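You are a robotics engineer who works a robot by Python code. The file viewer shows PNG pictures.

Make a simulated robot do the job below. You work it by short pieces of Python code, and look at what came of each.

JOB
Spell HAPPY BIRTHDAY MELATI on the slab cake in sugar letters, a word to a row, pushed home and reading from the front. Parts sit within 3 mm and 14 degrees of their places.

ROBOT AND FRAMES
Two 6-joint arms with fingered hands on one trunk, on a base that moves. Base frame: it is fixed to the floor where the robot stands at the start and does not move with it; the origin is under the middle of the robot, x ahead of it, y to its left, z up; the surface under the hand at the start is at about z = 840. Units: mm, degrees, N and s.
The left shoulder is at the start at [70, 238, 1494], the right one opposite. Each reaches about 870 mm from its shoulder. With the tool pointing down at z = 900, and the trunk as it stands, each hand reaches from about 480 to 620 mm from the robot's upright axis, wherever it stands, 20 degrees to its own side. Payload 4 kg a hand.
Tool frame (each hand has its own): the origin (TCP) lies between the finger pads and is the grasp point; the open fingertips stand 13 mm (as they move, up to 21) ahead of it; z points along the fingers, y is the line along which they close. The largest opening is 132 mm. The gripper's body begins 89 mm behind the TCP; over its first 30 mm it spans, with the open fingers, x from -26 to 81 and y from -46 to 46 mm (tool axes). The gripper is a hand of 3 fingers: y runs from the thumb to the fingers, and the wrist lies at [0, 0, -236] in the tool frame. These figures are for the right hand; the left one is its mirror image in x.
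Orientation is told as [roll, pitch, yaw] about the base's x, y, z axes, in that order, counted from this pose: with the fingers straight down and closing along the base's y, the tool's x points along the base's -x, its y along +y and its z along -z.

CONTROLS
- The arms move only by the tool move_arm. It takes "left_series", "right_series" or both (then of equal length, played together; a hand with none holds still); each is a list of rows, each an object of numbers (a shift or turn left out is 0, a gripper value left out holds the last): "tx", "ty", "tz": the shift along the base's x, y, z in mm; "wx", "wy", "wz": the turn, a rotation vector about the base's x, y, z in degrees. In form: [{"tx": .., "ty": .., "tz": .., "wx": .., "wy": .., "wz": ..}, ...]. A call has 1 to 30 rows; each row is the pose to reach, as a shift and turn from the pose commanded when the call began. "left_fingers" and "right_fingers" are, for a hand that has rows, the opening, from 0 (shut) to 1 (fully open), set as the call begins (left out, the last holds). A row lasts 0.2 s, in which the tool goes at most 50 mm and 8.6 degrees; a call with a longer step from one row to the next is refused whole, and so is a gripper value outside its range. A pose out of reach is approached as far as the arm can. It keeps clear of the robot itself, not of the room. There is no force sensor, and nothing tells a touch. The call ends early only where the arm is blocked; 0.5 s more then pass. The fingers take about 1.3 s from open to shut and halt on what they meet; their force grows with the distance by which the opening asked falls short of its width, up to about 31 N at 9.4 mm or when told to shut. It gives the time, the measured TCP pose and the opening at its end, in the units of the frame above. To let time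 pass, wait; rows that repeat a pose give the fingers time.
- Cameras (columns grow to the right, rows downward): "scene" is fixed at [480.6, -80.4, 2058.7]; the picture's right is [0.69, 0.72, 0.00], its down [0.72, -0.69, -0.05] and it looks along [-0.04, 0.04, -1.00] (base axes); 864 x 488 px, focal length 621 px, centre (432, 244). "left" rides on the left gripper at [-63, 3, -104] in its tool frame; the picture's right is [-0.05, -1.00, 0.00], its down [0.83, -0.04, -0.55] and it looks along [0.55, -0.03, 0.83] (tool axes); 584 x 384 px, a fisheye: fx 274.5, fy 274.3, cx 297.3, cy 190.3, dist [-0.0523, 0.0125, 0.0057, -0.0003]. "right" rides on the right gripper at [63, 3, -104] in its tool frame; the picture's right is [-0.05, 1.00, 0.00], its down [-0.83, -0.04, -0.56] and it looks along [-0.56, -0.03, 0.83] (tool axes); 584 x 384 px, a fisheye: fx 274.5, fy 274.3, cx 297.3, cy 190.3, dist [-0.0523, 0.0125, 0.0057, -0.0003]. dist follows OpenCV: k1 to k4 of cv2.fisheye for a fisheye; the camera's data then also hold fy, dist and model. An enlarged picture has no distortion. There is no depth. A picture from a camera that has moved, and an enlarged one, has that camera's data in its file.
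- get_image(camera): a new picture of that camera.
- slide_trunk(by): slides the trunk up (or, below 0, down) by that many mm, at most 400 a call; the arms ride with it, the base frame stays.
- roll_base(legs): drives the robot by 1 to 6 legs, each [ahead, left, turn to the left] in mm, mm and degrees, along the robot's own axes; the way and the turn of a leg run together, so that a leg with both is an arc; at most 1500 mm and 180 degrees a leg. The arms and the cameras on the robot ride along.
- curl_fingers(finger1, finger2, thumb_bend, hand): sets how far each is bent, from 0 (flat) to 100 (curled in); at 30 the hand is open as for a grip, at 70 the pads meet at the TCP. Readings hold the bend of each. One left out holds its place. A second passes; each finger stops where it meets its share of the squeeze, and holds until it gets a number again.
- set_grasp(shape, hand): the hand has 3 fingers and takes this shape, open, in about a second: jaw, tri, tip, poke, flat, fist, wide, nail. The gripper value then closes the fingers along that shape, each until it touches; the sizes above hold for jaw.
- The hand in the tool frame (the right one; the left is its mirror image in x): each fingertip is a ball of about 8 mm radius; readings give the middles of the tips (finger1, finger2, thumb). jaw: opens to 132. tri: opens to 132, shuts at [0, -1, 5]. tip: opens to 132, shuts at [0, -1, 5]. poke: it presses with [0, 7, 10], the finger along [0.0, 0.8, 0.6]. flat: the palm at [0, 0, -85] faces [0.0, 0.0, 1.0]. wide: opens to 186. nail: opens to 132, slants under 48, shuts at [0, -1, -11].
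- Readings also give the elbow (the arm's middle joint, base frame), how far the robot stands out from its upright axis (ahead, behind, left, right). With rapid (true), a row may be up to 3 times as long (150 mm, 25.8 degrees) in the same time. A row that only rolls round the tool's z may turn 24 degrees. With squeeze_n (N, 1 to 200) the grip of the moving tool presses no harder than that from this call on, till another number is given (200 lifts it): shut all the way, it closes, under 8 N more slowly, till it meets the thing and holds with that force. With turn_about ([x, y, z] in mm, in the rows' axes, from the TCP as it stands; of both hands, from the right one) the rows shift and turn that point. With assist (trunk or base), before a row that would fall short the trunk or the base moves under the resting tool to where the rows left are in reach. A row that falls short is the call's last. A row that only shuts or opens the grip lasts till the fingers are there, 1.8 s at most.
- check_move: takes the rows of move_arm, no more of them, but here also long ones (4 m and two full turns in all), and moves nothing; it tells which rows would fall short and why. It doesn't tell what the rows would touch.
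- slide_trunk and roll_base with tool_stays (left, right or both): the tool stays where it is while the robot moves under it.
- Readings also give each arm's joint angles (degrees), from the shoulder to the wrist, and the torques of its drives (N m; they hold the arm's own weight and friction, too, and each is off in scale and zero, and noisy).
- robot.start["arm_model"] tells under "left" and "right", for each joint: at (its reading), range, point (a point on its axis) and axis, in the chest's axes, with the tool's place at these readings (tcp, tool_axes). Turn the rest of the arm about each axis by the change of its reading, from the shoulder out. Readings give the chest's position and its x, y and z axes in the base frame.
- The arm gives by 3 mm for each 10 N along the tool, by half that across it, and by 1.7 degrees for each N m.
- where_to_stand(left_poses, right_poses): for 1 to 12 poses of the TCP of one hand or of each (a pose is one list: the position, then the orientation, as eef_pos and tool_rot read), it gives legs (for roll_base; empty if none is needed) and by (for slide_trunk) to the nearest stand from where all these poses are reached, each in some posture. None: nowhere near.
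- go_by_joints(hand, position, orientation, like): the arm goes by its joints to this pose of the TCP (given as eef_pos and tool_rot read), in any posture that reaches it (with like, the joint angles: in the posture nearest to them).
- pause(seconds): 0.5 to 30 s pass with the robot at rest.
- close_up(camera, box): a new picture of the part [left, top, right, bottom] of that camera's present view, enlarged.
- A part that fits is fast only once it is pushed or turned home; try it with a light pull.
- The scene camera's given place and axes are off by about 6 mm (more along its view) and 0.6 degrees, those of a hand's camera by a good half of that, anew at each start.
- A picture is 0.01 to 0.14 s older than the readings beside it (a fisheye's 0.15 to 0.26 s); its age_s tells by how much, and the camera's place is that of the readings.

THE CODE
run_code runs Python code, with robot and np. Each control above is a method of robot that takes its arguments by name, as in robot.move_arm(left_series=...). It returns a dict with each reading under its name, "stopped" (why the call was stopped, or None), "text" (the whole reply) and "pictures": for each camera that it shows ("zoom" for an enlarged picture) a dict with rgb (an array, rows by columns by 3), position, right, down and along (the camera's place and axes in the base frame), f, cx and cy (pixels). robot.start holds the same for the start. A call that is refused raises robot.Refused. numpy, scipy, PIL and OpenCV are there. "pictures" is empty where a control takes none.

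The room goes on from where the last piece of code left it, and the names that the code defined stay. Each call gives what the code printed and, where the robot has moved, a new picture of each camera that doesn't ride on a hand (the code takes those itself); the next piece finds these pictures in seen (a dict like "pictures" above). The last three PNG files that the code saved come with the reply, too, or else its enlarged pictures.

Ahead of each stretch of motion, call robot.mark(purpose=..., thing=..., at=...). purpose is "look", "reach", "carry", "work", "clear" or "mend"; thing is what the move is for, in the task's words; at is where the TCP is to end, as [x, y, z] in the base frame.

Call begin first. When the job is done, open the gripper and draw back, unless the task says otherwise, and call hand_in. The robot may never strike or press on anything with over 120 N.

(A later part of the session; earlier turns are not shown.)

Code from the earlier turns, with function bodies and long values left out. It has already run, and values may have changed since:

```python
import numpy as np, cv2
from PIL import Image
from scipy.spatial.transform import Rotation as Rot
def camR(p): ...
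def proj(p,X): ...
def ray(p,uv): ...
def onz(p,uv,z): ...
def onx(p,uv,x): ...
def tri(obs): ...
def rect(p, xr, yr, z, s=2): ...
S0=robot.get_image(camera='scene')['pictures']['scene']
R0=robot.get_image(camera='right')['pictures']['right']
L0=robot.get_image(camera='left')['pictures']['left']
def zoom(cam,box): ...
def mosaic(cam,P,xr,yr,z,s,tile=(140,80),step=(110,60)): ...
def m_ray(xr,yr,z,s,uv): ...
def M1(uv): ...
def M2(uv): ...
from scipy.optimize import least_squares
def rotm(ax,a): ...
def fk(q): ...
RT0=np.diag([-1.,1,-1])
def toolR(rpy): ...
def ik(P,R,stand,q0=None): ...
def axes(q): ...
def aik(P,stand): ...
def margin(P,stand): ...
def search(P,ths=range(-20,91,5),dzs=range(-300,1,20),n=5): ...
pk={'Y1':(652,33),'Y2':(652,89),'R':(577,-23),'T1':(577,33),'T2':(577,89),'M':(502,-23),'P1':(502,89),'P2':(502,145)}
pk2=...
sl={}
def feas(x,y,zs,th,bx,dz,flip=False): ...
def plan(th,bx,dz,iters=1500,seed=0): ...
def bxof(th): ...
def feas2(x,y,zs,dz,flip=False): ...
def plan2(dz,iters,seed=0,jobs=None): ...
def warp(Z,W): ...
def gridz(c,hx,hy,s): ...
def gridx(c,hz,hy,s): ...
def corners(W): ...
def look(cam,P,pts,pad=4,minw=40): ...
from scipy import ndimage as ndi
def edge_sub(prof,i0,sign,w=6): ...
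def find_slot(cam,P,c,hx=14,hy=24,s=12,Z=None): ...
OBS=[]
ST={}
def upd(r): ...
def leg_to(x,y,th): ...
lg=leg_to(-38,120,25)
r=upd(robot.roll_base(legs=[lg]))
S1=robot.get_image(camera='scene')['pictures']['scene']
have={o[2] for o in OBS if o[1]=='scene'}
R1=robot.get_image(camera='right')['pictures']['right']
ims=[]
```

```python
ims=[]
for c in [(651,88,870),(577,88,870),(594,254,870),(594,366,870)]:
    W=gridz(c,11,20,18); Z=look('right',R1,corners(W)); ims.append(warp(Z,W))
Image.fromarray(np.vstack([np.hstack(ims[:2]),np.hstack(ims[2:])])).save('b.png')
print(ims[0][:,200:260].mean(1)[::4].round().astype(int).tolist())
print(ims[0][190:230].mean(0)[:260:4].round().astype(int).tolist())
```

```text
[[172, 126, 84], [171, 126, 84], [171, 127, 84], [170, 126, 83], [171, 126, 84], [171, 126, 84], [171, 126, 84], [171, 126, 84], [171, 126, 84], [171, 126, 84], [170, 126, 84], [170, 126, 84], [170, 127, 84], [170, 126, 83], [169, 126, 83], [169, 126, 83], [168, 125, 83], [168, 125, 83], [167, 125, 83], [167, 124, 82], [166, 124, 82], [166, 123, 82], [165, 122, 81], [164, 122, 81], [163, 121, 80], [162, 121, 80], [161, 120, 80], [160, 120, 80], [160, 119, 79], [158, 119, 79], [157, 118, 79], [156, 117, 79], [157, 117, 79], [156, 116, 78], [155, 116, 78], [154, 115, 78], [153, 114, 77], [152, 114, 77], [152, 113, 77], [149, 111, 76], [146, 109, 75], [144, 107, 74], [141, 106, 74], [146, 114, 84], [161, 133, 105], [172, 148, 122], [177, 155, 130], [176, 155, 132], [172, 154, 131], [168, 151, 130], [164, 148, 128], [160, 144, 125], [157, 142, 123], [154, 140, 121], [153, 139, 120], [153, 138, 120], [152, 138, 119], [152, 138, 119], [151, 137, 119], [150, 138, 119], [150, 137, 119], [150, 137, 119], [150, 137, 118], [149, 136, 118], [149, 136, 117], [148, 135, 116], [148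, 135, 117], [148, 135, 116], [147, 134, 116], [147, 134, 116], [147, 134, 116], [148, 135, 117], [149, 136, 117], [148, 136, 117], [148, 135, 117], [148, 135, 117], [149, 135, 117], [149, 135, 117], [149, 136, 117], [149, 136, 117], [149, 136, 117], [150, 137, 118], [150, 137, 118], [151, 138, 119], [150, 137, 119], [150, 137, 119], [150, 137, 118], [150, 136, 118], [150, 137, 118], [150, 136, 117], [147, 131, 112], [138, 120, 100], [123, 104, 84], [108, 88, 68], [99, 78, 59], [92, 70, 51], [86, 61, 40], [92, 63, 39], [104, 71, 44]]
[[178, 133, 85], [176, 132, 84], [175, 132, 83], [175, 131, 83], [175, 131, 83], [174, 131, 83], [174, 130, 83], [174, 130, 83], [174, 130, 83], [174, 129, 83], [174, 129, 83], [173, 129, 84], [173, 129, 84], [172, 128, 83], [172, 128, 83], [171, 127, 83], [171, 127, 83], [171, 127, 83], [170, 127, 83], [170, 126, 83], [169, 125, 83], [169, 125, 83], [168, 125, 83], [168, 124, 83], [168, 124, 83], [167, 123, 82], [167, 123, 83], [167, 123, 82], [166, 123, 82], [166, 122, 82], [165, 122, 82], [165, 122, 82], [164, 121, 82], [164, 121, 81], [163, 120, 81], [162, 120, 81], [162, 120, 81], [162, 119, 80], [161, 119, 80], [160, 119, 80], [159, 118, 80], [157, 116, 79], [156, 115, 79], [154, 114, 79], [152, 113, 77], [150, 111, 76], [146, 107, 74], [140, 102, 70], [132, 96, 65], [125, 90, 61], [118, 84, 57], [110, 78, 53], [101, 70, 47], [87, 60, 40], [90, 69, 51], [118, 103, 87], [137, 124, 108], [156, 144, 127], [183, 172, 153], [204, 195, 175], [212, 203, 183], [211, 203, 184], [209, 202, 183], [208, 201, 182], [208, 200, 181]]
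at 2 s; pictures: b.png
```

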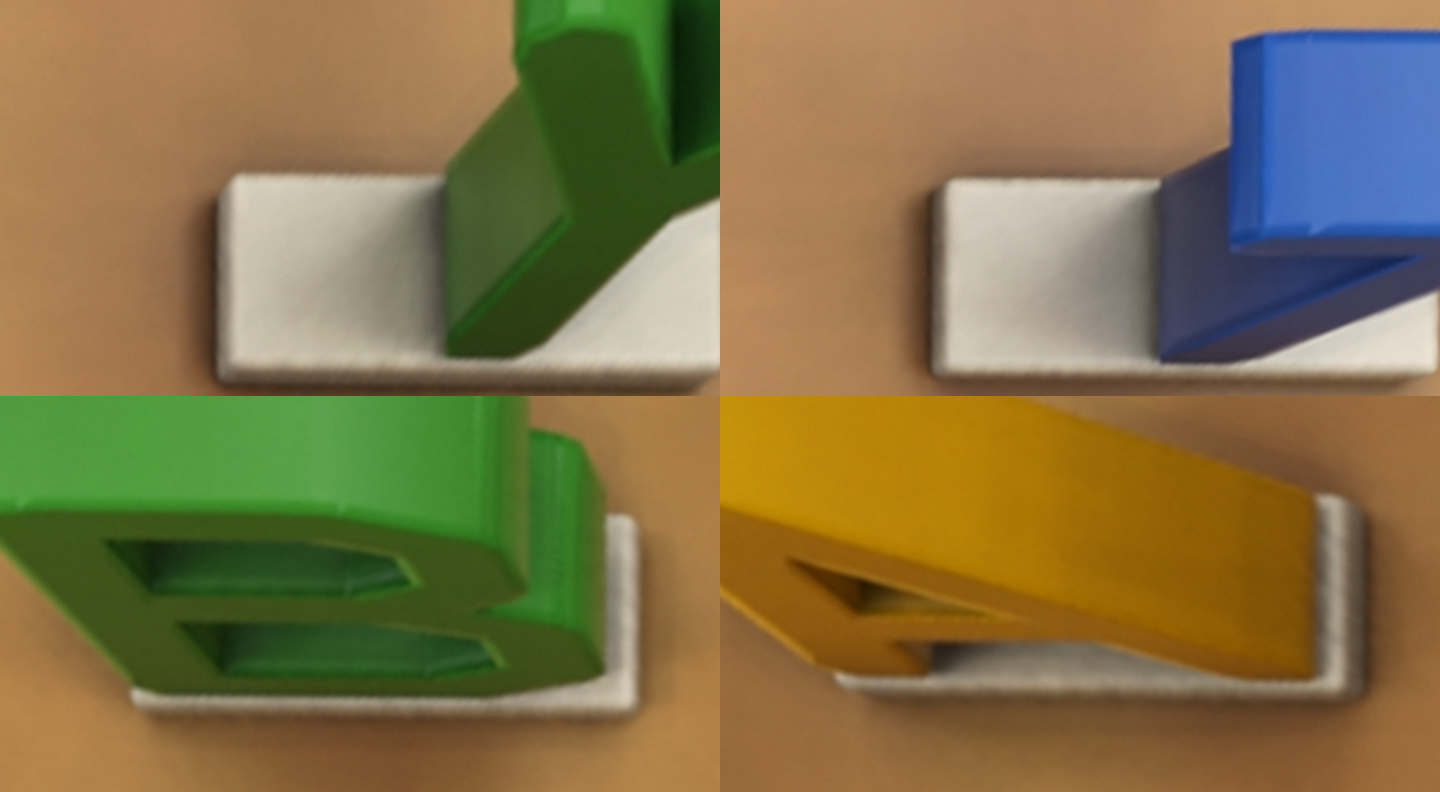

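```python
from scipy.signal import fftconvolve
def masks(im):
    f=ndi.gaussian_filter(im.astype(float),(1,1,0))+1; R,G,Bc=f[...,0],f[...,1],f[...,2]
    white=(Bc/R>0.66)&(Bc/R<1.12)&(G/R>0.84)&(G/R<1.08)&(R>80)
    wood=(Bc/R>0.33)&(Bc/R<0.62)&(G/R>0.6)&(G/R<0.82)
    return f,white,wood
def find_foot(cam,P,c,hx=16,hy=26,s=12):
    W=gridz(c,hx,hy,s); uv=proj(P,np.array(c,float)); H_,W_=P['rgb'].shape[:2]
    if not(8<uv[0]<W_-8 and 8<uv[1]<H_-8): return None
    Z=look(cam,P,corners(W)); im=warp(Z,W); f,white,wood=masks(im); ratio=f[...,2]/f[...,0]
    sc=fftconvolve(3*white.astype(float)-wood,np.ones((11*s+1,28*s+1)),'same')
    m=np.zeros_like(sc,bool); m[7*s:-7*s,15*s:-15*s]=True; sc[~m]=-1e9
    i,j=np.unravel_index(sc.argmax(),sc.shape); out=[]; vis=im.copy()
    for ax,sg in ((0,1),(0,-1),(1,1),(1,-1)):
        pts=[]; half=(5.5,14)[ax]; oth=(14,5.5)[ax]
        for t in np.arange(-oth+1.5,oth-1.4,0.5):
            d=np.arange(int((half-2)*s),int((half+3)*s))
            ii,jj=((i-sg*d,np.full(len(d),int(j+t*s))) if ax==0 else (np.full(len(d),int(i+t*s)),j-sg*d))
            if ii.min()<0 or jj.min()<0 or ii.max()>=im.shape[0] or jj.max()>=im.shape[1]: continue
            w=np.flatnonzero(white[ii,jj])
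            if len(w)<4 or w[-1]>len(d)-8: continue
            k=w[-1]
            if not white[ii,jj][k-3:k].all() or wood[ii,jj][k+4:k+14].mean()<0.8 or f[ii,jj][max(k-15,0):k,2].max()<135: continue
            pts.append((ii[k],jj[k]))
        if len(pts)<6: continue
        pts=np.array(pts); v=pts[:,ax]; keep=abs(v-np.median(v))<=0.3*s
        if keep.sum()<6: continue
        pts=pts[keep]
        for q in pts: cv2.circle(vis,(int(q[1]),int(q[0])),1,(0,255,255),-1)
        q=pts.mean(0)+0.5; q[ax]-=sg*0.5
        X=np.array([c[0]+hx-q[0]/s,c[1]+hy-q[1]/s,c[2]]); d=X-Z['position']
        out.append((ax,sg,camR(Z).T@d/np.linalg.norm(d),X))
    return dict(edges=out,im=vis,pos=Z['position'].copy(),R=camR(Z),X=np.array([c[0]+hx-(i+.5)/s,c[1]+hy-(j+.5)/s,c[2]]))
FT={**{n:(x,y) for n,(x,y) in pk.items()},**pk2,'V':(652,-23),'U':(577,145),'N':(502,33)}
FOBS=[]
def collect_feet(view,cam,P,off=(0,0),names=None,z=870):
    ims=[]
    for n in names or FT:
        f=find_foot(cam,P,(FT[n][0]+off[0],FT[n][1]+off[1],z))
        if f and len(f['edges'])>=2:
            for ax,sg,dc,X in f['edges']: FOBS.append((view,cam,n,f['pos'],f['R'],dc,ax,sg))
            im=cv2.resize(f['im'],None,fx=.5,fy=.5,interpolation=cv2.INTER_AREA); cv2.putText(im,n,(5,20),0,.6,(0,0,0),2); ims.append(im)
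    return ims
def sheet(ims,name,nc=5):
    ims=list(ims)
    while len(ims)%nc: ims.append(np.zeros_like(ims[0]))
    Image.fromarray(np.vstack([np.hstack(ims[i:i+nc]) for i in range(0,len(ims),nc)])).save(name)
sheet(collect_feet('R1','right',R1,(-1,-2)),'a.png')
sheet(collect_feet('S0','scene',S1,(1,0)),'b.png')
```

```text
at 2 s; pictures: a.png, b.png
```

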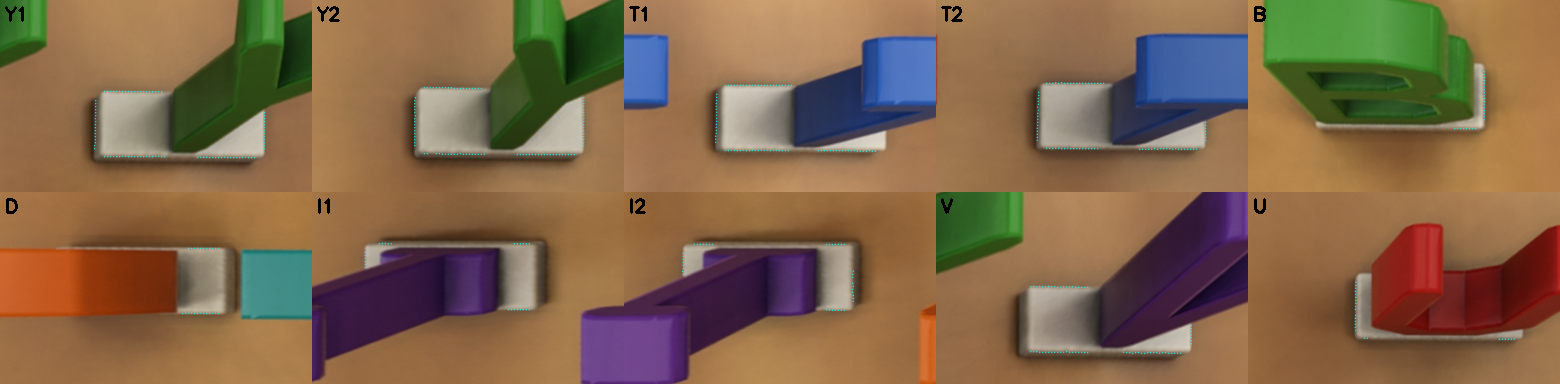

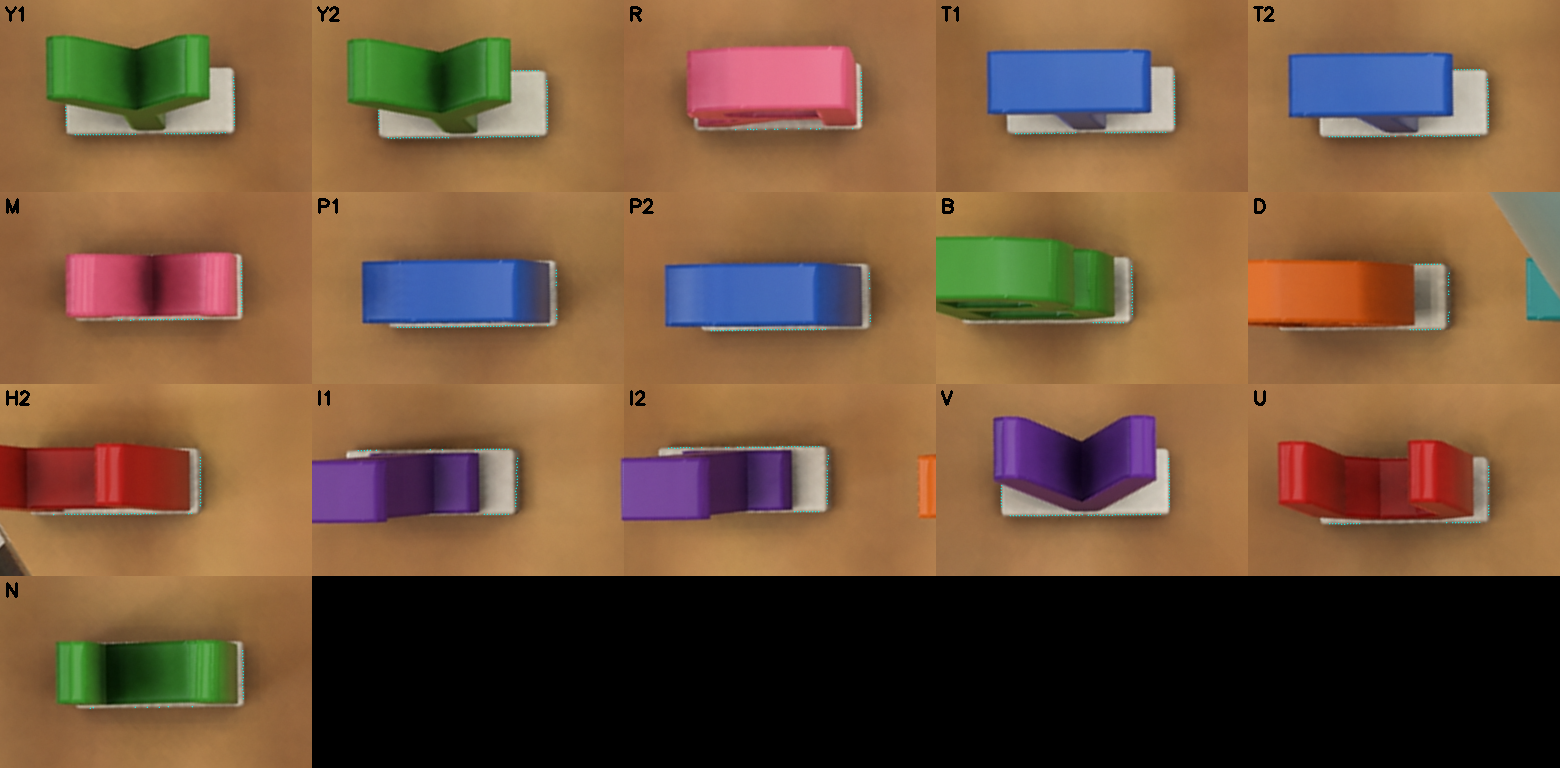

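```python
robot.mark(purpose='reach',thing='letter P',at=[505,145,885])
upd(robot.slide_trunk(by=-60))
def snap(cam='right'): return robot.get_image(camera=cam)['pictures'][cam]
R2p=snap()
ims=collect_feet('R2','right',R2p,(-1,-2)); print(len(ims))
ROWS={'h':(1,5),'b':(0,8),'m':(-1,6)}
def slot_xyz(n,ck):
    r,N=ROWS[n[0]]; i=int(n[1]); u=np.array([r*ck[5],((N-1)/2-i)*ck[4],0])
    return ck[:3]+rotm([0,0,1],ck[3])@u
CAL=dict(right=np.zeros(6),scene=np.zeros(6),ck=np.array([535,-308,905,0.,38,66]),zr=np.array([870.,870]),ft={n:np.array(v,float) for n,v in FT.items()},views={})
def fixpose(cam,pos,R,cal=None,ve=None):
    e=(cal or CAL)[cam]; pos=pos+R@e[:3]; R=R@Rot.from_rotvec(np.radians(e[3:])).as_matrix()
    if ve is not None: pos=pos+ve[:3]; R=Rot.from_rotvec(np.radians(ve[3:])).as_matrix()@R
    return pos,R
EXTRA=[]
def bundle(verbose=True,sp=0.35,sr=0.06):
    views=sorted({o[0] for o in OBS+FOBS if o[1]=='right'}); names=sorted({o[2] for o in FOBS})
    def unpack(x):
        c=dict(right=x[:6],scene=x[6:12],ck=x[12:18],zr=x[18:20]); k=20
        c['ft']={n:x[k+2*i:k+2*i+2] for i,n in enumerate(names)}; k+=2*len(names)
        c['views']={v:x[k+6*i:k+6*i+6] for i,v in enumerate(views)}; return c
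    x0=np.r_[CAL['right'],CAL['scene'],CAL['ck'],CAL['zr'],np.ravel([CAL['ft'][n] for n in names]),np.ravel([CAL['views'].get(v,np.zeros(6)) for v in views])]
    def f(x,split=False):
        c=unpack(x); a=[]; b=[]; pc={}
        def gp(v,cam,pos,R):
            if v not in pc: pc[v]=fixpose(cam,pos,R,c,c['views'].get(v))
            return pc[v]
        for v,cam,n,pos,R,dc in OBS:
            pos,R=gp(v,cam,pos,R); d=R@dc; X=slot_xyz(n,c['ck']); a+=list((pos+d*(X[2]-pos[2])/d[2]-X)[:2]/0.08)
        for v,cam,n,pos,R,dc,ax,sg in FOBS:
            pos,R=gp(v,cam,pos,R); d=R@dc; z=c['zr'][int(n in pk2)]; X=pos+d*(z-pos[2])/d[2]
            b.append((X[ax]-c['ft'][n][ax]-sg*(5.5,14)[ax])/0.3)
        pr=np.r_[c['right']/[3,3,3,.35,.35,.35],c['scene']/[6,6,10,.6,.6,.6],np.ravel([(c['ft'][n]-FT[n])/20 for n in names]),np.ravel([c['views'][v]/[sp,sp,sp,sr,sr,sr] for v in views]),(c['zr'][0]-c['zr'][1])/0.3]
        ex=np.concatenate([g(c) for g in EXTRA]) if EXTRA else np.zeros(0)
        return (np.array(a),np.array(b),pr,ex) if split else np.r_[a,b,pr,ex]
    s=least_squares(f,x0,loss='soft_l1',f_scale=2.0); c=unpack(s.x); sd=np.sqrt(np.diag(np.linalg.inv(s.jac.T@s.jac)))
    CAL['ft'].update(c.pop('ft')); CAL.update(c)
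    if verbose:
        a,b,pr,ex=f(s.x,True); print('rms slot',a.std()*.08,'foot',b.std()*.3,'extra',ex)
        for k,sl_ in (('right',slice(0,6)),('scene',slice(6,12)),('ck',slice(12,18)),('zr',slice(18,20))): print(k,CAL[k],'+-',sd[sl_])
        for v in views[-8:]: print(v,CAL['views'][v])
bundle()
print(CAL['ft'])
```

```text
t 3.2 stop None tcp [576.7, 222.1, 1010.5] [-0.1, 0.1, 24.9] w 132.0 q [36.6, -8.7, 0.0, 67.7, -7.2, -104.5, -86.7] base [-35.2, 121.9, 24.6] chest z 1434.1
9
rms slot 0.013081917129884015 foot 0.14333692305627657 extra []
right [ 2.19 -3.07 -2.04  0.5  -0.29 -0.6 ] +- [2.28 2.48 2.9  0.07 0.12 0.16]
scene [-4.02  0.19  1.61  0.07 -0.44  0.33] +- [3.14 2.82 4.08 0.11 0.13 0.18]
ck [ 526.2  -317.88  907.07   -0.07   37.81   65.67] +- [2.3  2.44 3.39 0.18 0.13 0.22]
zr [870.13 870.25] +- [3.31 3.31]
R0 [-0.03  0.27 -0.02  0.02  0.   -0.01]
R1 [-0.75  0.4   0.52 -0.    0.05  0.12]
R2 [ 1.13 -0.9  -0.47 -0.04 -0.06 -0.08]
{'Y1': array([641.84,  24.02]), 'Y2': array([641.62,  79.68]), 'R': array([567.69, -32.  ]), 'T1': array([567.39,  24.06]), 'T2': array([567.14,  79.22]), 'M': array([493.11, -32.26]), 'P1': array([492.54,  79.  ]), 'P2': array([492.28, 134.62]), 'A1': array([594., 422.]), 'A2': array([594., 366.]), 'A3': array([594., 310.]), 'B': array([585.74, 250.56]), 'D': array([510.78, 417.68]), 'E': array([519., 366.]), 'H1': array([519., 310.]), 'H2': array([511.13, 250.59]), 'I1': array([436.03, 417.82]), 'I2': array([436.18, 361.93]), 'L': array([443., 310.]), 'V': array([642.04, -31.7 ]), 'U': array([566.89, 134.92]), 'N': array([492.8 ,  23.39])}
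at 3 s; pictures: scene, 147_zoom.png, 148_zoom.png, 149_zoom.png
```

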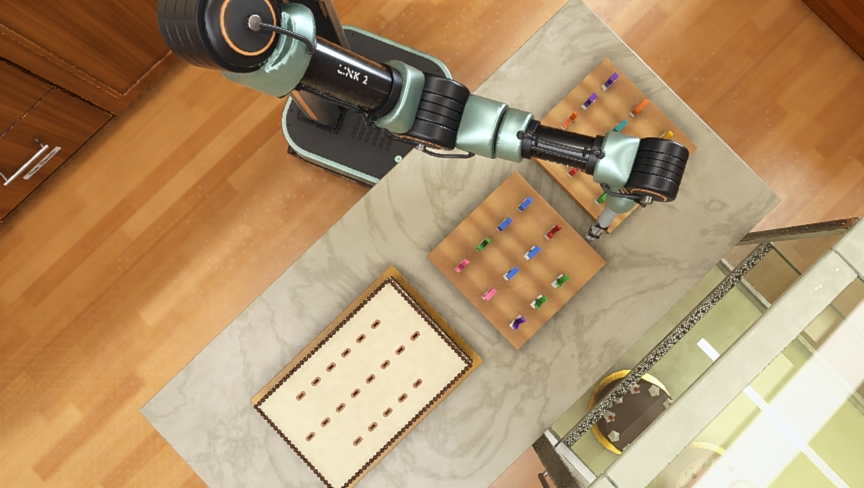

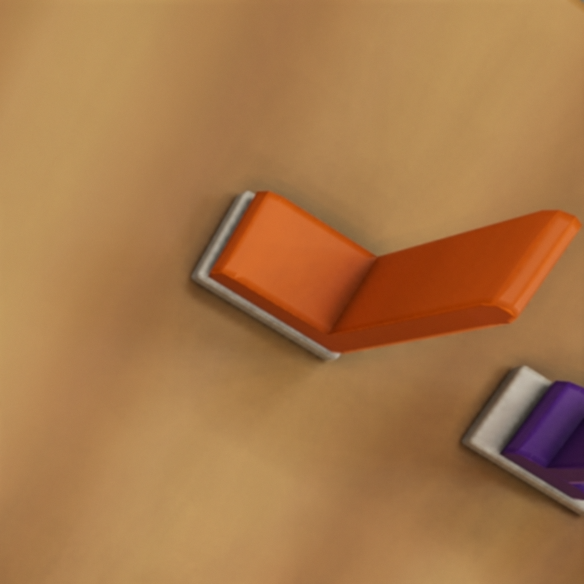

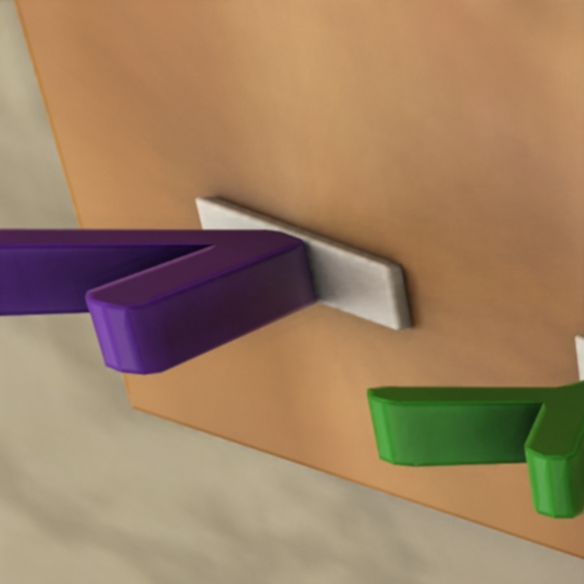

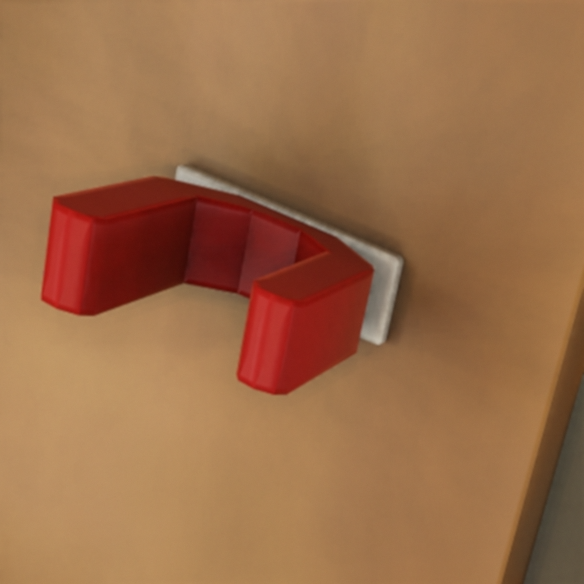

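```python
def curve(wps,rad):
    wps=[np.array(w,float) for w in wps]; pts=[wps[0]]
    for i in range(1,len(wps)-1):
        a,b,c=wps[i-1],wps[i],wps[i+1]; r=rad[i-1] if np.ndim(rad) else rad
        la,lc=np.linalg.norm(a-b),np.linalg.norm(c-b)
        ra=min(r,la*(1 if i==1 else .5)); rc=min(r*2.5,lc*(1 if i==len(wps)-2 else .5))
        if i==len(wps)-2 and i>1: ra=min(r*2.5,la*.5); rc=min(r,lc)
        p0=b+(a-b)/max(la,1e-6)*ra; p2=b+(c-b)/max(lc,1e-6)*rc
        pts+=[(1-t)**2*p0+2*t*(1-t)*b+t*t*p2 for t in np.linspace(0,1,15)]
    pts.append(wps[-1]); pts=np.array(pts)
    s=np.r_[0,np.cumsum(np.linalg.norm(np.diff(pts,axis=0),axis=1)+1e-9)]
    return pts,s
def ease(n,ramp=2.0):
    t=np.arange(n)+.5; v=np.minimum(1,np.minimum(t,n-t)/ramp); return np.cumsum(v)/v.sum(),1/v.sum()
def mkrows(wps,dyaw=0,tilt=(0,0),rad=20,v=45,n=None,rot_span=(0,1)):
    # wps: shifts from the commanded pose; first is 0
    pts,s=curve(wps,rad); L=s[-1]
    for k in range(n or 1,31):
        u,pkv=ease(k,min(2.0,max(k/3,.5)))
        w=np.clip((u-rot_span[0])/(rot_span[1]-rot_span[0]),0,1)
        if L*pkv<=v and abs(dyaw)*np.diff(np.r_[0,w]).max()<=8.4: break
    rows=[]
    for ui,wi in zip(u,w):
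        p=[np.interp(ui*L,s,pts[:,j]) for j in range(3)]
        rv=(Rot.from_rotvec(np.radians([tilt[0]*wi,tilt[1]*wi,0]))*Rot.from_rotvec([0,0,np.radians(dyaw*wi)])).as_rotvec(degrees=True)
        rows.append(dict(tx=float(p[0]),ty=float(p[1]),tz=float(p[2]),wx=float(rv[0]),wy=float(rv[1]),wz=float(rv[2])))
    return rows
def go(rows,check=True,**kw):
    if check:
        c=robot.check_move(right_series=rows); tx=c['text']
        if 'short' in tx.lower() and 'no row' not in tx.lower() and 'none' not in tx.lower(): print('CHECK:',tx); return None
    return upd(robot.move_arm(right_series=rows,**kw))
tgt=np.array([492.5,134.6,950]); rows=mkrows([[0,0,0],tgt-ST['p']],dyaw=90-ST['rot'][2])
print(len(rows)); c=robot.check_move(right_series=rows); print(c)
```

```text
10
{'stopped': None, 'text': 'every row is in reach\nright fingertips at the last pose, as now bent (base frame): [[418.0, 121.0, 946.0], [418.0, 145.0, 946.0], [567.0, 133.0, 947.0]]', 'every row is in reach': '', 'right fingertips at the last pose, as now bent (base frame)': [[418.0, 121.0, 946.0], [418.0, 145.0, 946.0], [567.0, 133.0, 947.0]], 'pictures': {}}
at 3 s; pictures: scene
```

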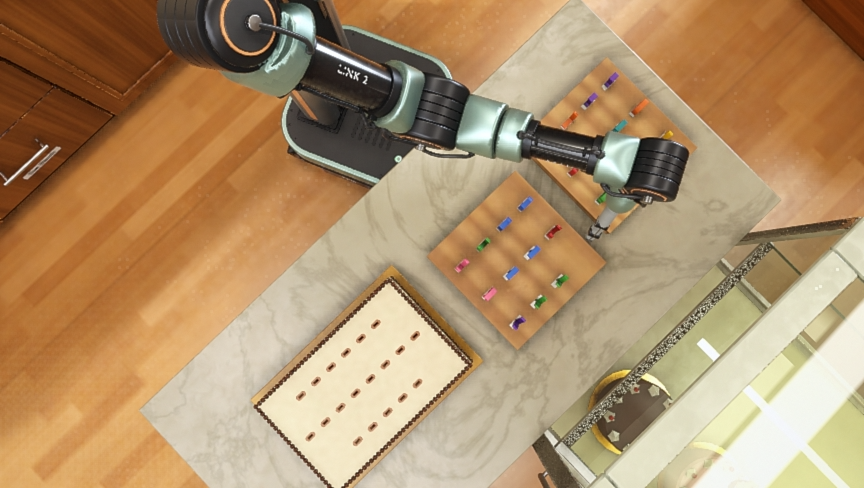

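```python
def go(rows,check=True,**kw):
    if check:
        tx=robot.check_move(right_series=rows)['text']
        if not tx.startswith('every row is in reach'): print('CHECK:',tx); raise RuntimeError('not in reach')
    return upd(robot.move_arm(right_series=rows,**kw))
robot.mark(purpose='reach',thing='letter P',at=[492.5,134.6,900])
r=go(rows,right_fingers=0.24); print(r['right_fingertips'],r['right_bend'])
P3=snap(); Image.fromarray(P3['rgb']).resize((1168,768),Image.LANCZOS).save('a.png')
sheet(collect_feet('R3','right',P3,(-7,-7)),'b.png')
Z=zoom('right',[200,60,400,260]); Image.fromarray(Z['rgb']).resize((1168,1168),Image.LANCZOS).save('c.png')
```

```text
t 6.4 stop None tcp [491.9, 134.9, 950.5] [-0.2, -0.1, 89.9] w 31.5 q [12.7, -4.4, 0.0, 93.3, -4.5, -105.6, -155.3] base [-35.2, 121.9, 24.6] chest z 1433.3
[[11.9, 23.7, 5.9], [-12.1, 22.7, 5.3], [0.2, -24.3, 3.2]] [61.0, 61.0, 60.0]
at 6 s; pictures: scene, a.png, b.png, c.png
```

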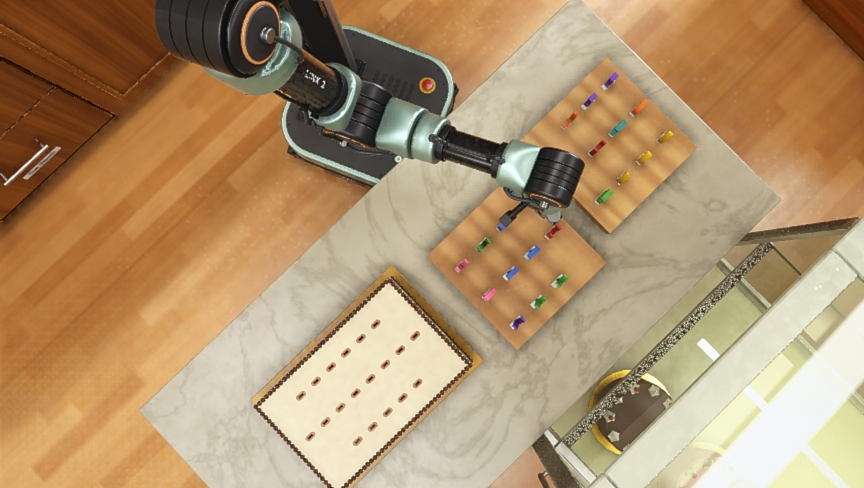

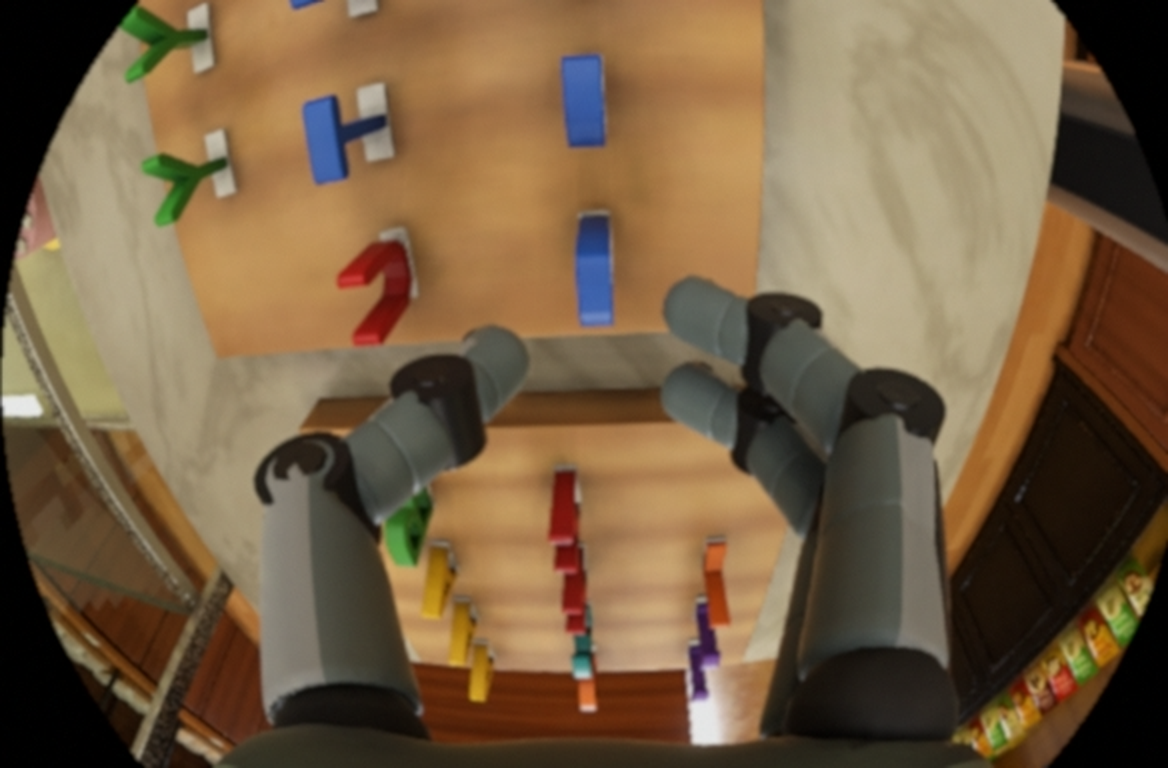

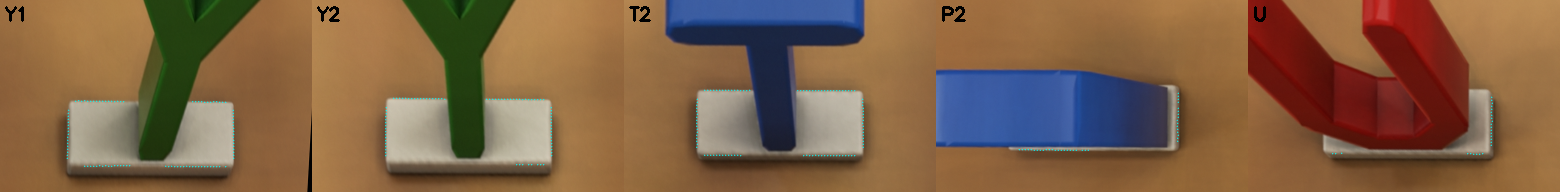

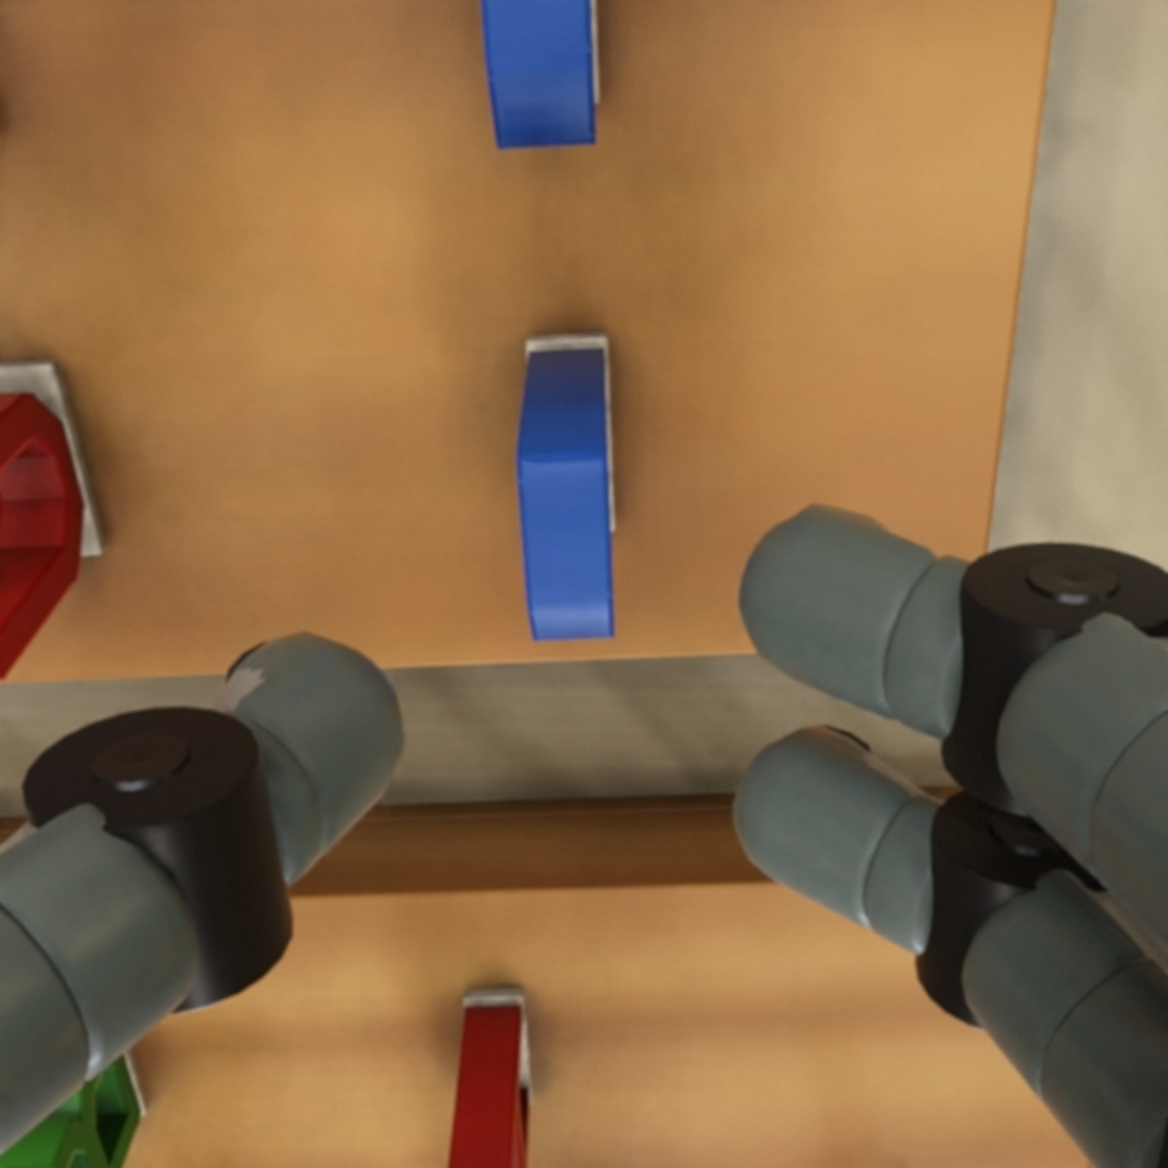

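```python
bundle(sp=0.8,sr=0.1)
def fixed(P,view=None,cam='right'):
    pos,R=fixpose(cam,P['position'],camR(P),None,CAL['views'].get(view))
    Q=dict(P); Q.update(position=pos,right=R[:,0],down=R[:,1],along=R[:,2]); return Q
CP=np.array([63,3,-104.]);
Rt=toolR(ST['rot']); print('cam in tool',Rt.T@(P3['position']-ST['p']),Rt.T@camR(P3))
Z=zoom('right',[215,110,395,250]); im=cv2.resize(Z['rgb'],None,fx=2,fy=2,interpolation=cv2.INTER_CUBIC)
def sphere_outline(Zp,C,r=8):
    d=C-Zp['position']; L=np.linalg.norm(d); d=d/L; a=np.cross(d,[1,0,0]); a/=np.linalg.norm(a); b=np.cross(d,a)
    t=np.linspace(0,2*np.pi,60)[:,None]; return proj(Zp,C-d*r*r/L+r*np.sqrt(1-r*r/L/L)*(a*np.cos(t)+b*np.sin(t)))
for Zp,col in ((Z,(255,0,0)),(fixed(Z),(0,255,0))):
    for t in ST['r']['right_fingertips']:
        for q in sphere_outline(Zp,ST['p']+Rt@np.array(t)): cv2.circle(im,(int(q[0]*2),int(q[1]*2)),1,col,-1)
Image.fromarray(im).save('a.png'); ZT=Z
ims=[]
for n in ('T2','Y2','U'):
    c=(CAL['ft'][n][0]-5,CAL['ft'][n][1],CAL['zr'][0]+20); W=gridx(c,28,20,12); Zz=look('right',fixed(P3,'R3'),corners(W)); im=warp(fixed(Zz,'R3'),W).copy()
    for k in range(-20,21,5): cv2.line(im,(240+k*12,0),(240+k*12,672),(255,255,255) if k else (255,0,0),1)
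    for k in range(-25,26,5): cv2.line(im,(0,336+k*12),(480,336+k*12),(255,255,255) if abs(k)!=20 else (255,0,0),1)
    ims.append(im)
sheet(ims,'b.png',3)
```

```text
rms slot 0.012877200116052647 foot 0.11090841741130784 extra []
right [-0.   -2.79 -2.13  0.47 -0.39 -0.47] +- [0.88 1.91 2.7  0.1  0.12 0.16]
scene [-4.83  1.3   3.17  0.06 -0.44  0.48] +- [2.68 2.44 3.99 0.11 0.13 0.18]
ck [ 525.81 -319.15  907.79   -0.22   37.73   65.54] +- [1.3  1.32 3.53 0.18 0.14 0.23]
zr [870.69 870.78] +- [3.33 3.33]
R0 [-0.09  0.89 -0.07  0.03  0.03 -0.  ]
R1 [-1.12  0.57  0.35 -0.05  0.03  0.13]
R2 [ 1.19 -1.36 -0.64 -0.01 -0.04 -0.08]
R3 [ 0.3   0.04  0.35  0.01 -0.01 -0.02]
cam in tool [  63.73    3.63 -103.42] [[-0.05 -0.83 -0.55]
 [ 1.   -0.04 -0.03]
 [ 0.   -0.55  0.83]]
at 6 s; pictures: a.png, b.png
```

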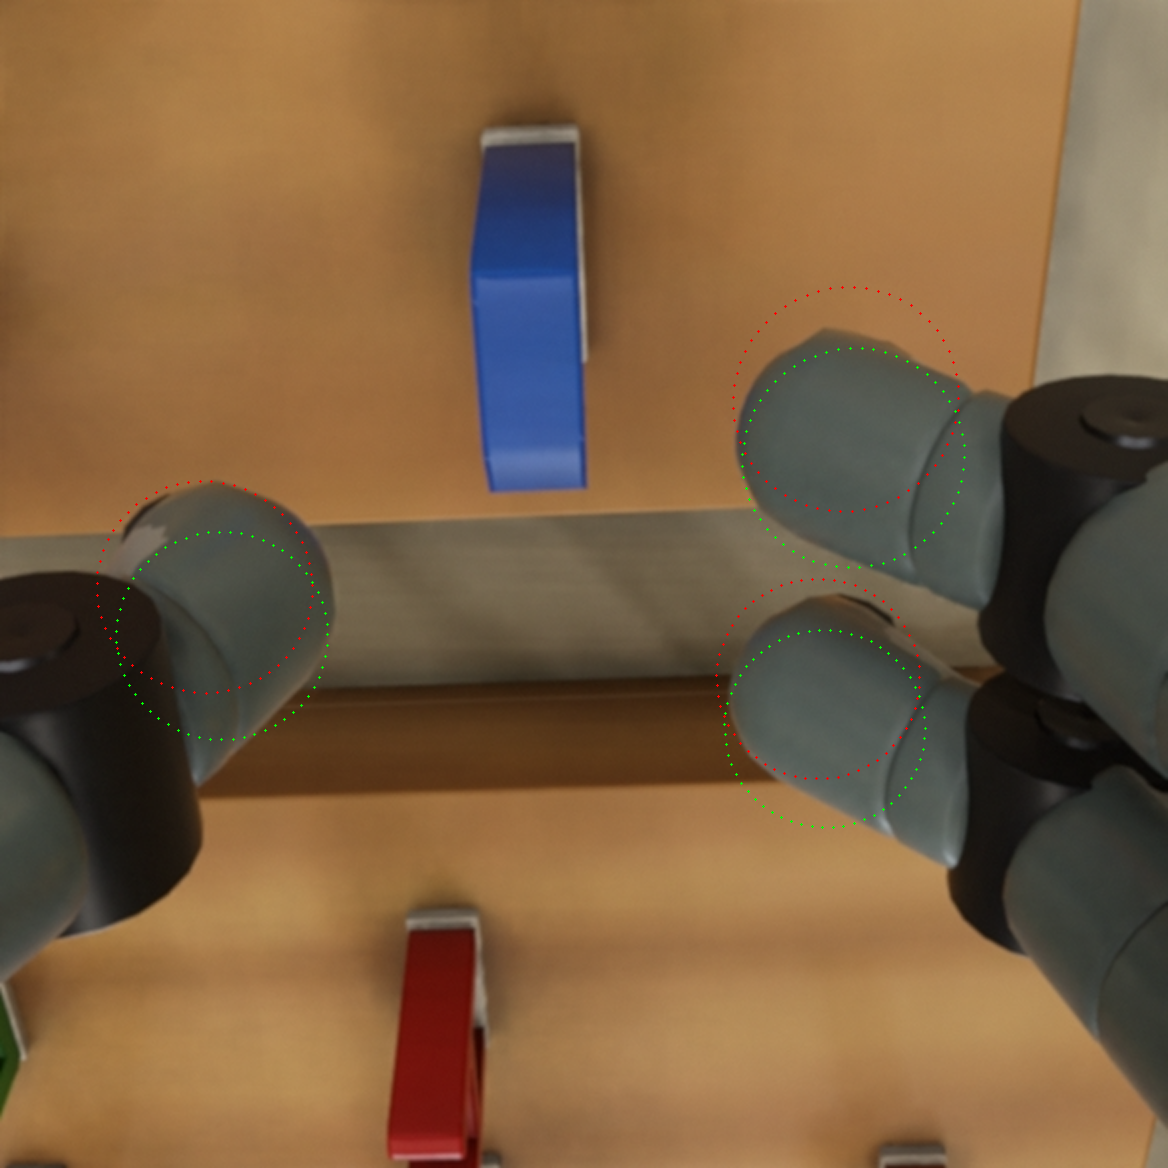

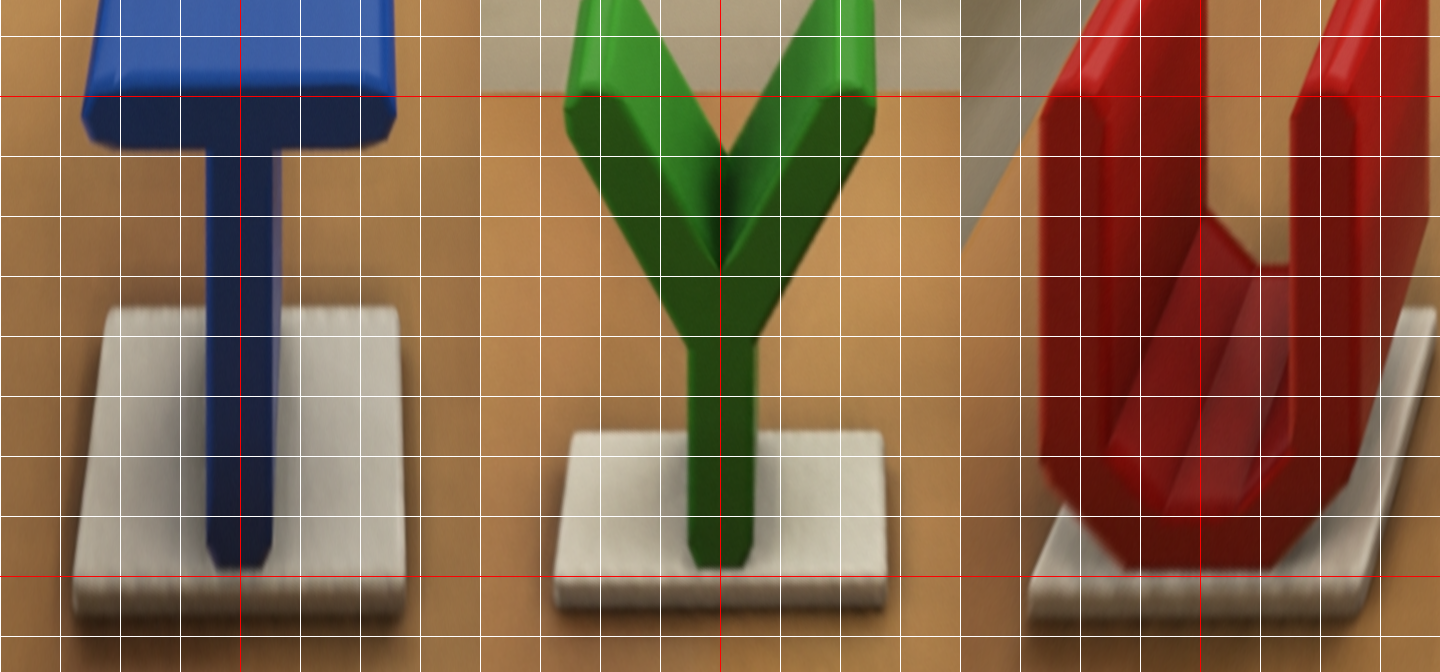

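```python
CT_p=np.array([63.4,3.3,-103.8]); 
CT_R=Rt.T@camR(P3)
# average nominal mount over the views so far
def mount(P,p,rot): Rt_=toolR(rot); return Rt_.T@(P['position']-np.array(p)),Rt_.T@camR(P)
ms=[mount(R0,[598.1,-166.1,1069.0],[-0.1,0.1,0.0]),mount(R1,[578.3,219.2,1069.7],[0,0.2,24.9]),mount(R2p,[576.7,222.1,1010.5],[-0.1,0.1,24.9]),mount(P3,ST['p'],ST['rot'])]
for m in ms: print(m[0],Rot.from_matrix(CT_R.T@m[1]).as_rotvec(degrees=True))
CT_p=np.mean([m[0] for m in ms],0); CT_R=Rot.from_matrix([m[1] for m in ms]).mean().as_matrix()
TIPOBS=[(np.array(t),camR(ZT).T@ray(ZT,np.array(uv)/2)[0]) for t,uv in zip(ST['r']['right_fingertips'],[(847,440),(828,697),(230,588)])]
def tipres(c):
    pos,R=fixpose('right',CT_p,CT_R,c); out=[]
    for t,dc in TIPOBS:
        v=R.T@(t-pos); out+=list((v-dc*(v@dc))[:2]/0.7)
    return np.array(out)
EXTRA[:]=[tipres]
bundle(sp=0.8,sr=0.1); print(CAL['ft'])
print(fixpose('right',CT_p,CT_R))
```

```text
[  63.38    4.82 -104.2 ] [-0.19  0.04 -0.  ]
[  62.37    3.21 -103.08] [-0.16  0.04  0.1 ]
[  64.05    3.78 -104.2 ] [-0.01  0.11 -0.07]
[  63.73    3.63 -103.42] [0. 0. 0.]
rms slot 0.012872153142309677 foot 0.1111988780834268 extra [ 0.16 -1.13 -0.76  0.01  0.12  1.86]
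right [-0.48 -0.91 -4.3   0.48 -0.41 -0.45] +- [0.43 0.54 1.38 0.1  0.11 0.14]
scene [-4.73  1.49  0.29  0.06 -0.43  0.51] +- [2.66 2.41 2.82 0.11 0.13 0.16]
ck [ 526.1  -319.32  910.61   -0.25   37.74   65.54] +- [1.23 1.27 1.99 0.15 0.14 0.23]
zr [873.55 873.64] +- [1.61 1.62]
R0 [-0.07  1.21 -0.09  0.04  0.03 -0.  ]
R1 [-1.13  0.71  0.36 -0.04  0.03  0.13]
R2 [ 1.19 -1.2  -0.64 -0.   -0.04 -0.08]
R3 [ 0.27 -0.34  0.34 -0.01 -0.01 -0.02]
{'Y1': array([642.63,  21.57]), 'Y2': array([642.55,  77.13]), 'R': array([568.42, -34.1 ]), 'T1': array([568.28,  21.83]), 'T2': array([568.18,  76.96]), 'M': array([493.97, -34.13]), 'P1': array([493.76,  76.93]), 'P2': array([493.69, 132.39]), 'A1': array([594., 422.]), 'A2': array([594., 366.]), 'A3': array([594., 310.]), 'B': array([587.29, 247.91]), 'D': array([512.92, 414.9 ]), 'E': array([519., 366.]), 'H1': array([519., 310.]), 'H2': array([512.84, 248.14]), 'I1': array([438.38, 415.26]), 'I2': array([438.36, 359.52]), 'L': array([443., 310.]), 'V': array([642.65, -34.06]), 'U': array([568.12, 132.49]), 'N': array([493.85,  21.42])}
(array([  66.55,    3.54, -106.8 ]), array([[-0.05, -0.84, -0.55],
       [ 1.  , -0.04, -0.04],
       [ 0.01, -0.55,  0.84]]))
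at 6 s; pictures: none, as the robot has not moved
```

```python
def tcp_from(P,view):
    pos,R=fixpose('right',P['position'],camR(P),None,CAL['views'].get(view))
    mp,mR=fixpose('right',CT_p,CT_R); Rt_=R@mR.T
    return pos-Rt_@mp,Rt_
def rpy(Rt_): return Rot.from_matrix(Rt_@RT0).as_euler('xyz',degrees=True)
p,Rt_=tcp_from(P3,'R3'); print(p,rpy(Rt_))
def pose_rows(p,Rt_,pt,Rtt,via=None,**kw):
    rv=Rot.from_matrix(Rtt@Rt_.T).as_rotvec(degrees=True); d=np.array(pt)-p
    wps=[[0,0,0]]+([np.array(v)-p for v in via] if via else [])+[d]
    return mkrows(wps,dyaw=rv[2],tilt=rv[:2],**kw)
zf=CAL['zr'][0]; lx,ly=CAL['ft']['P2']
pt=np.array([lx-0.5,ly-0.5,zf+21+4.5]); print(pt)
rows=pose_rows(p,Rt_,pt,toolR([0,0,90]),via=[[pt[0],pt[1],zf+58]],rad=8,v=22,rot_span=(0,.5)); print(len(rows))
robot.mark(purpose='reach',thing='letter P',at=pt.tolist())
r=go(rows)
P4=snap(); sheet(collect_feet('R4','right',P4,(-7,-7)),'b.png')
Z4=zoom('right',[235,100,365,250]); Image.fromarray(Z4['rgb']).resize((1168,1168),Image.LANCZOS).save('c.png')
```

```text
[492.55 134.04 950.43] [-0.25 -0.   89.85]
[493.19 131.89 899.05]
4
t 7.7 stop None tcp [493.0, 130.5, 898.9] [0.0, 0.3, 90.1] w 31.5 q [11.9, -3.5, 0.0, 85.0, -3.6, -97.0, -154.9] base [-35.2, 121.9, 24.6] chest z 1433.3
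at 8 s; pictures: scene, b.png, c.png
```

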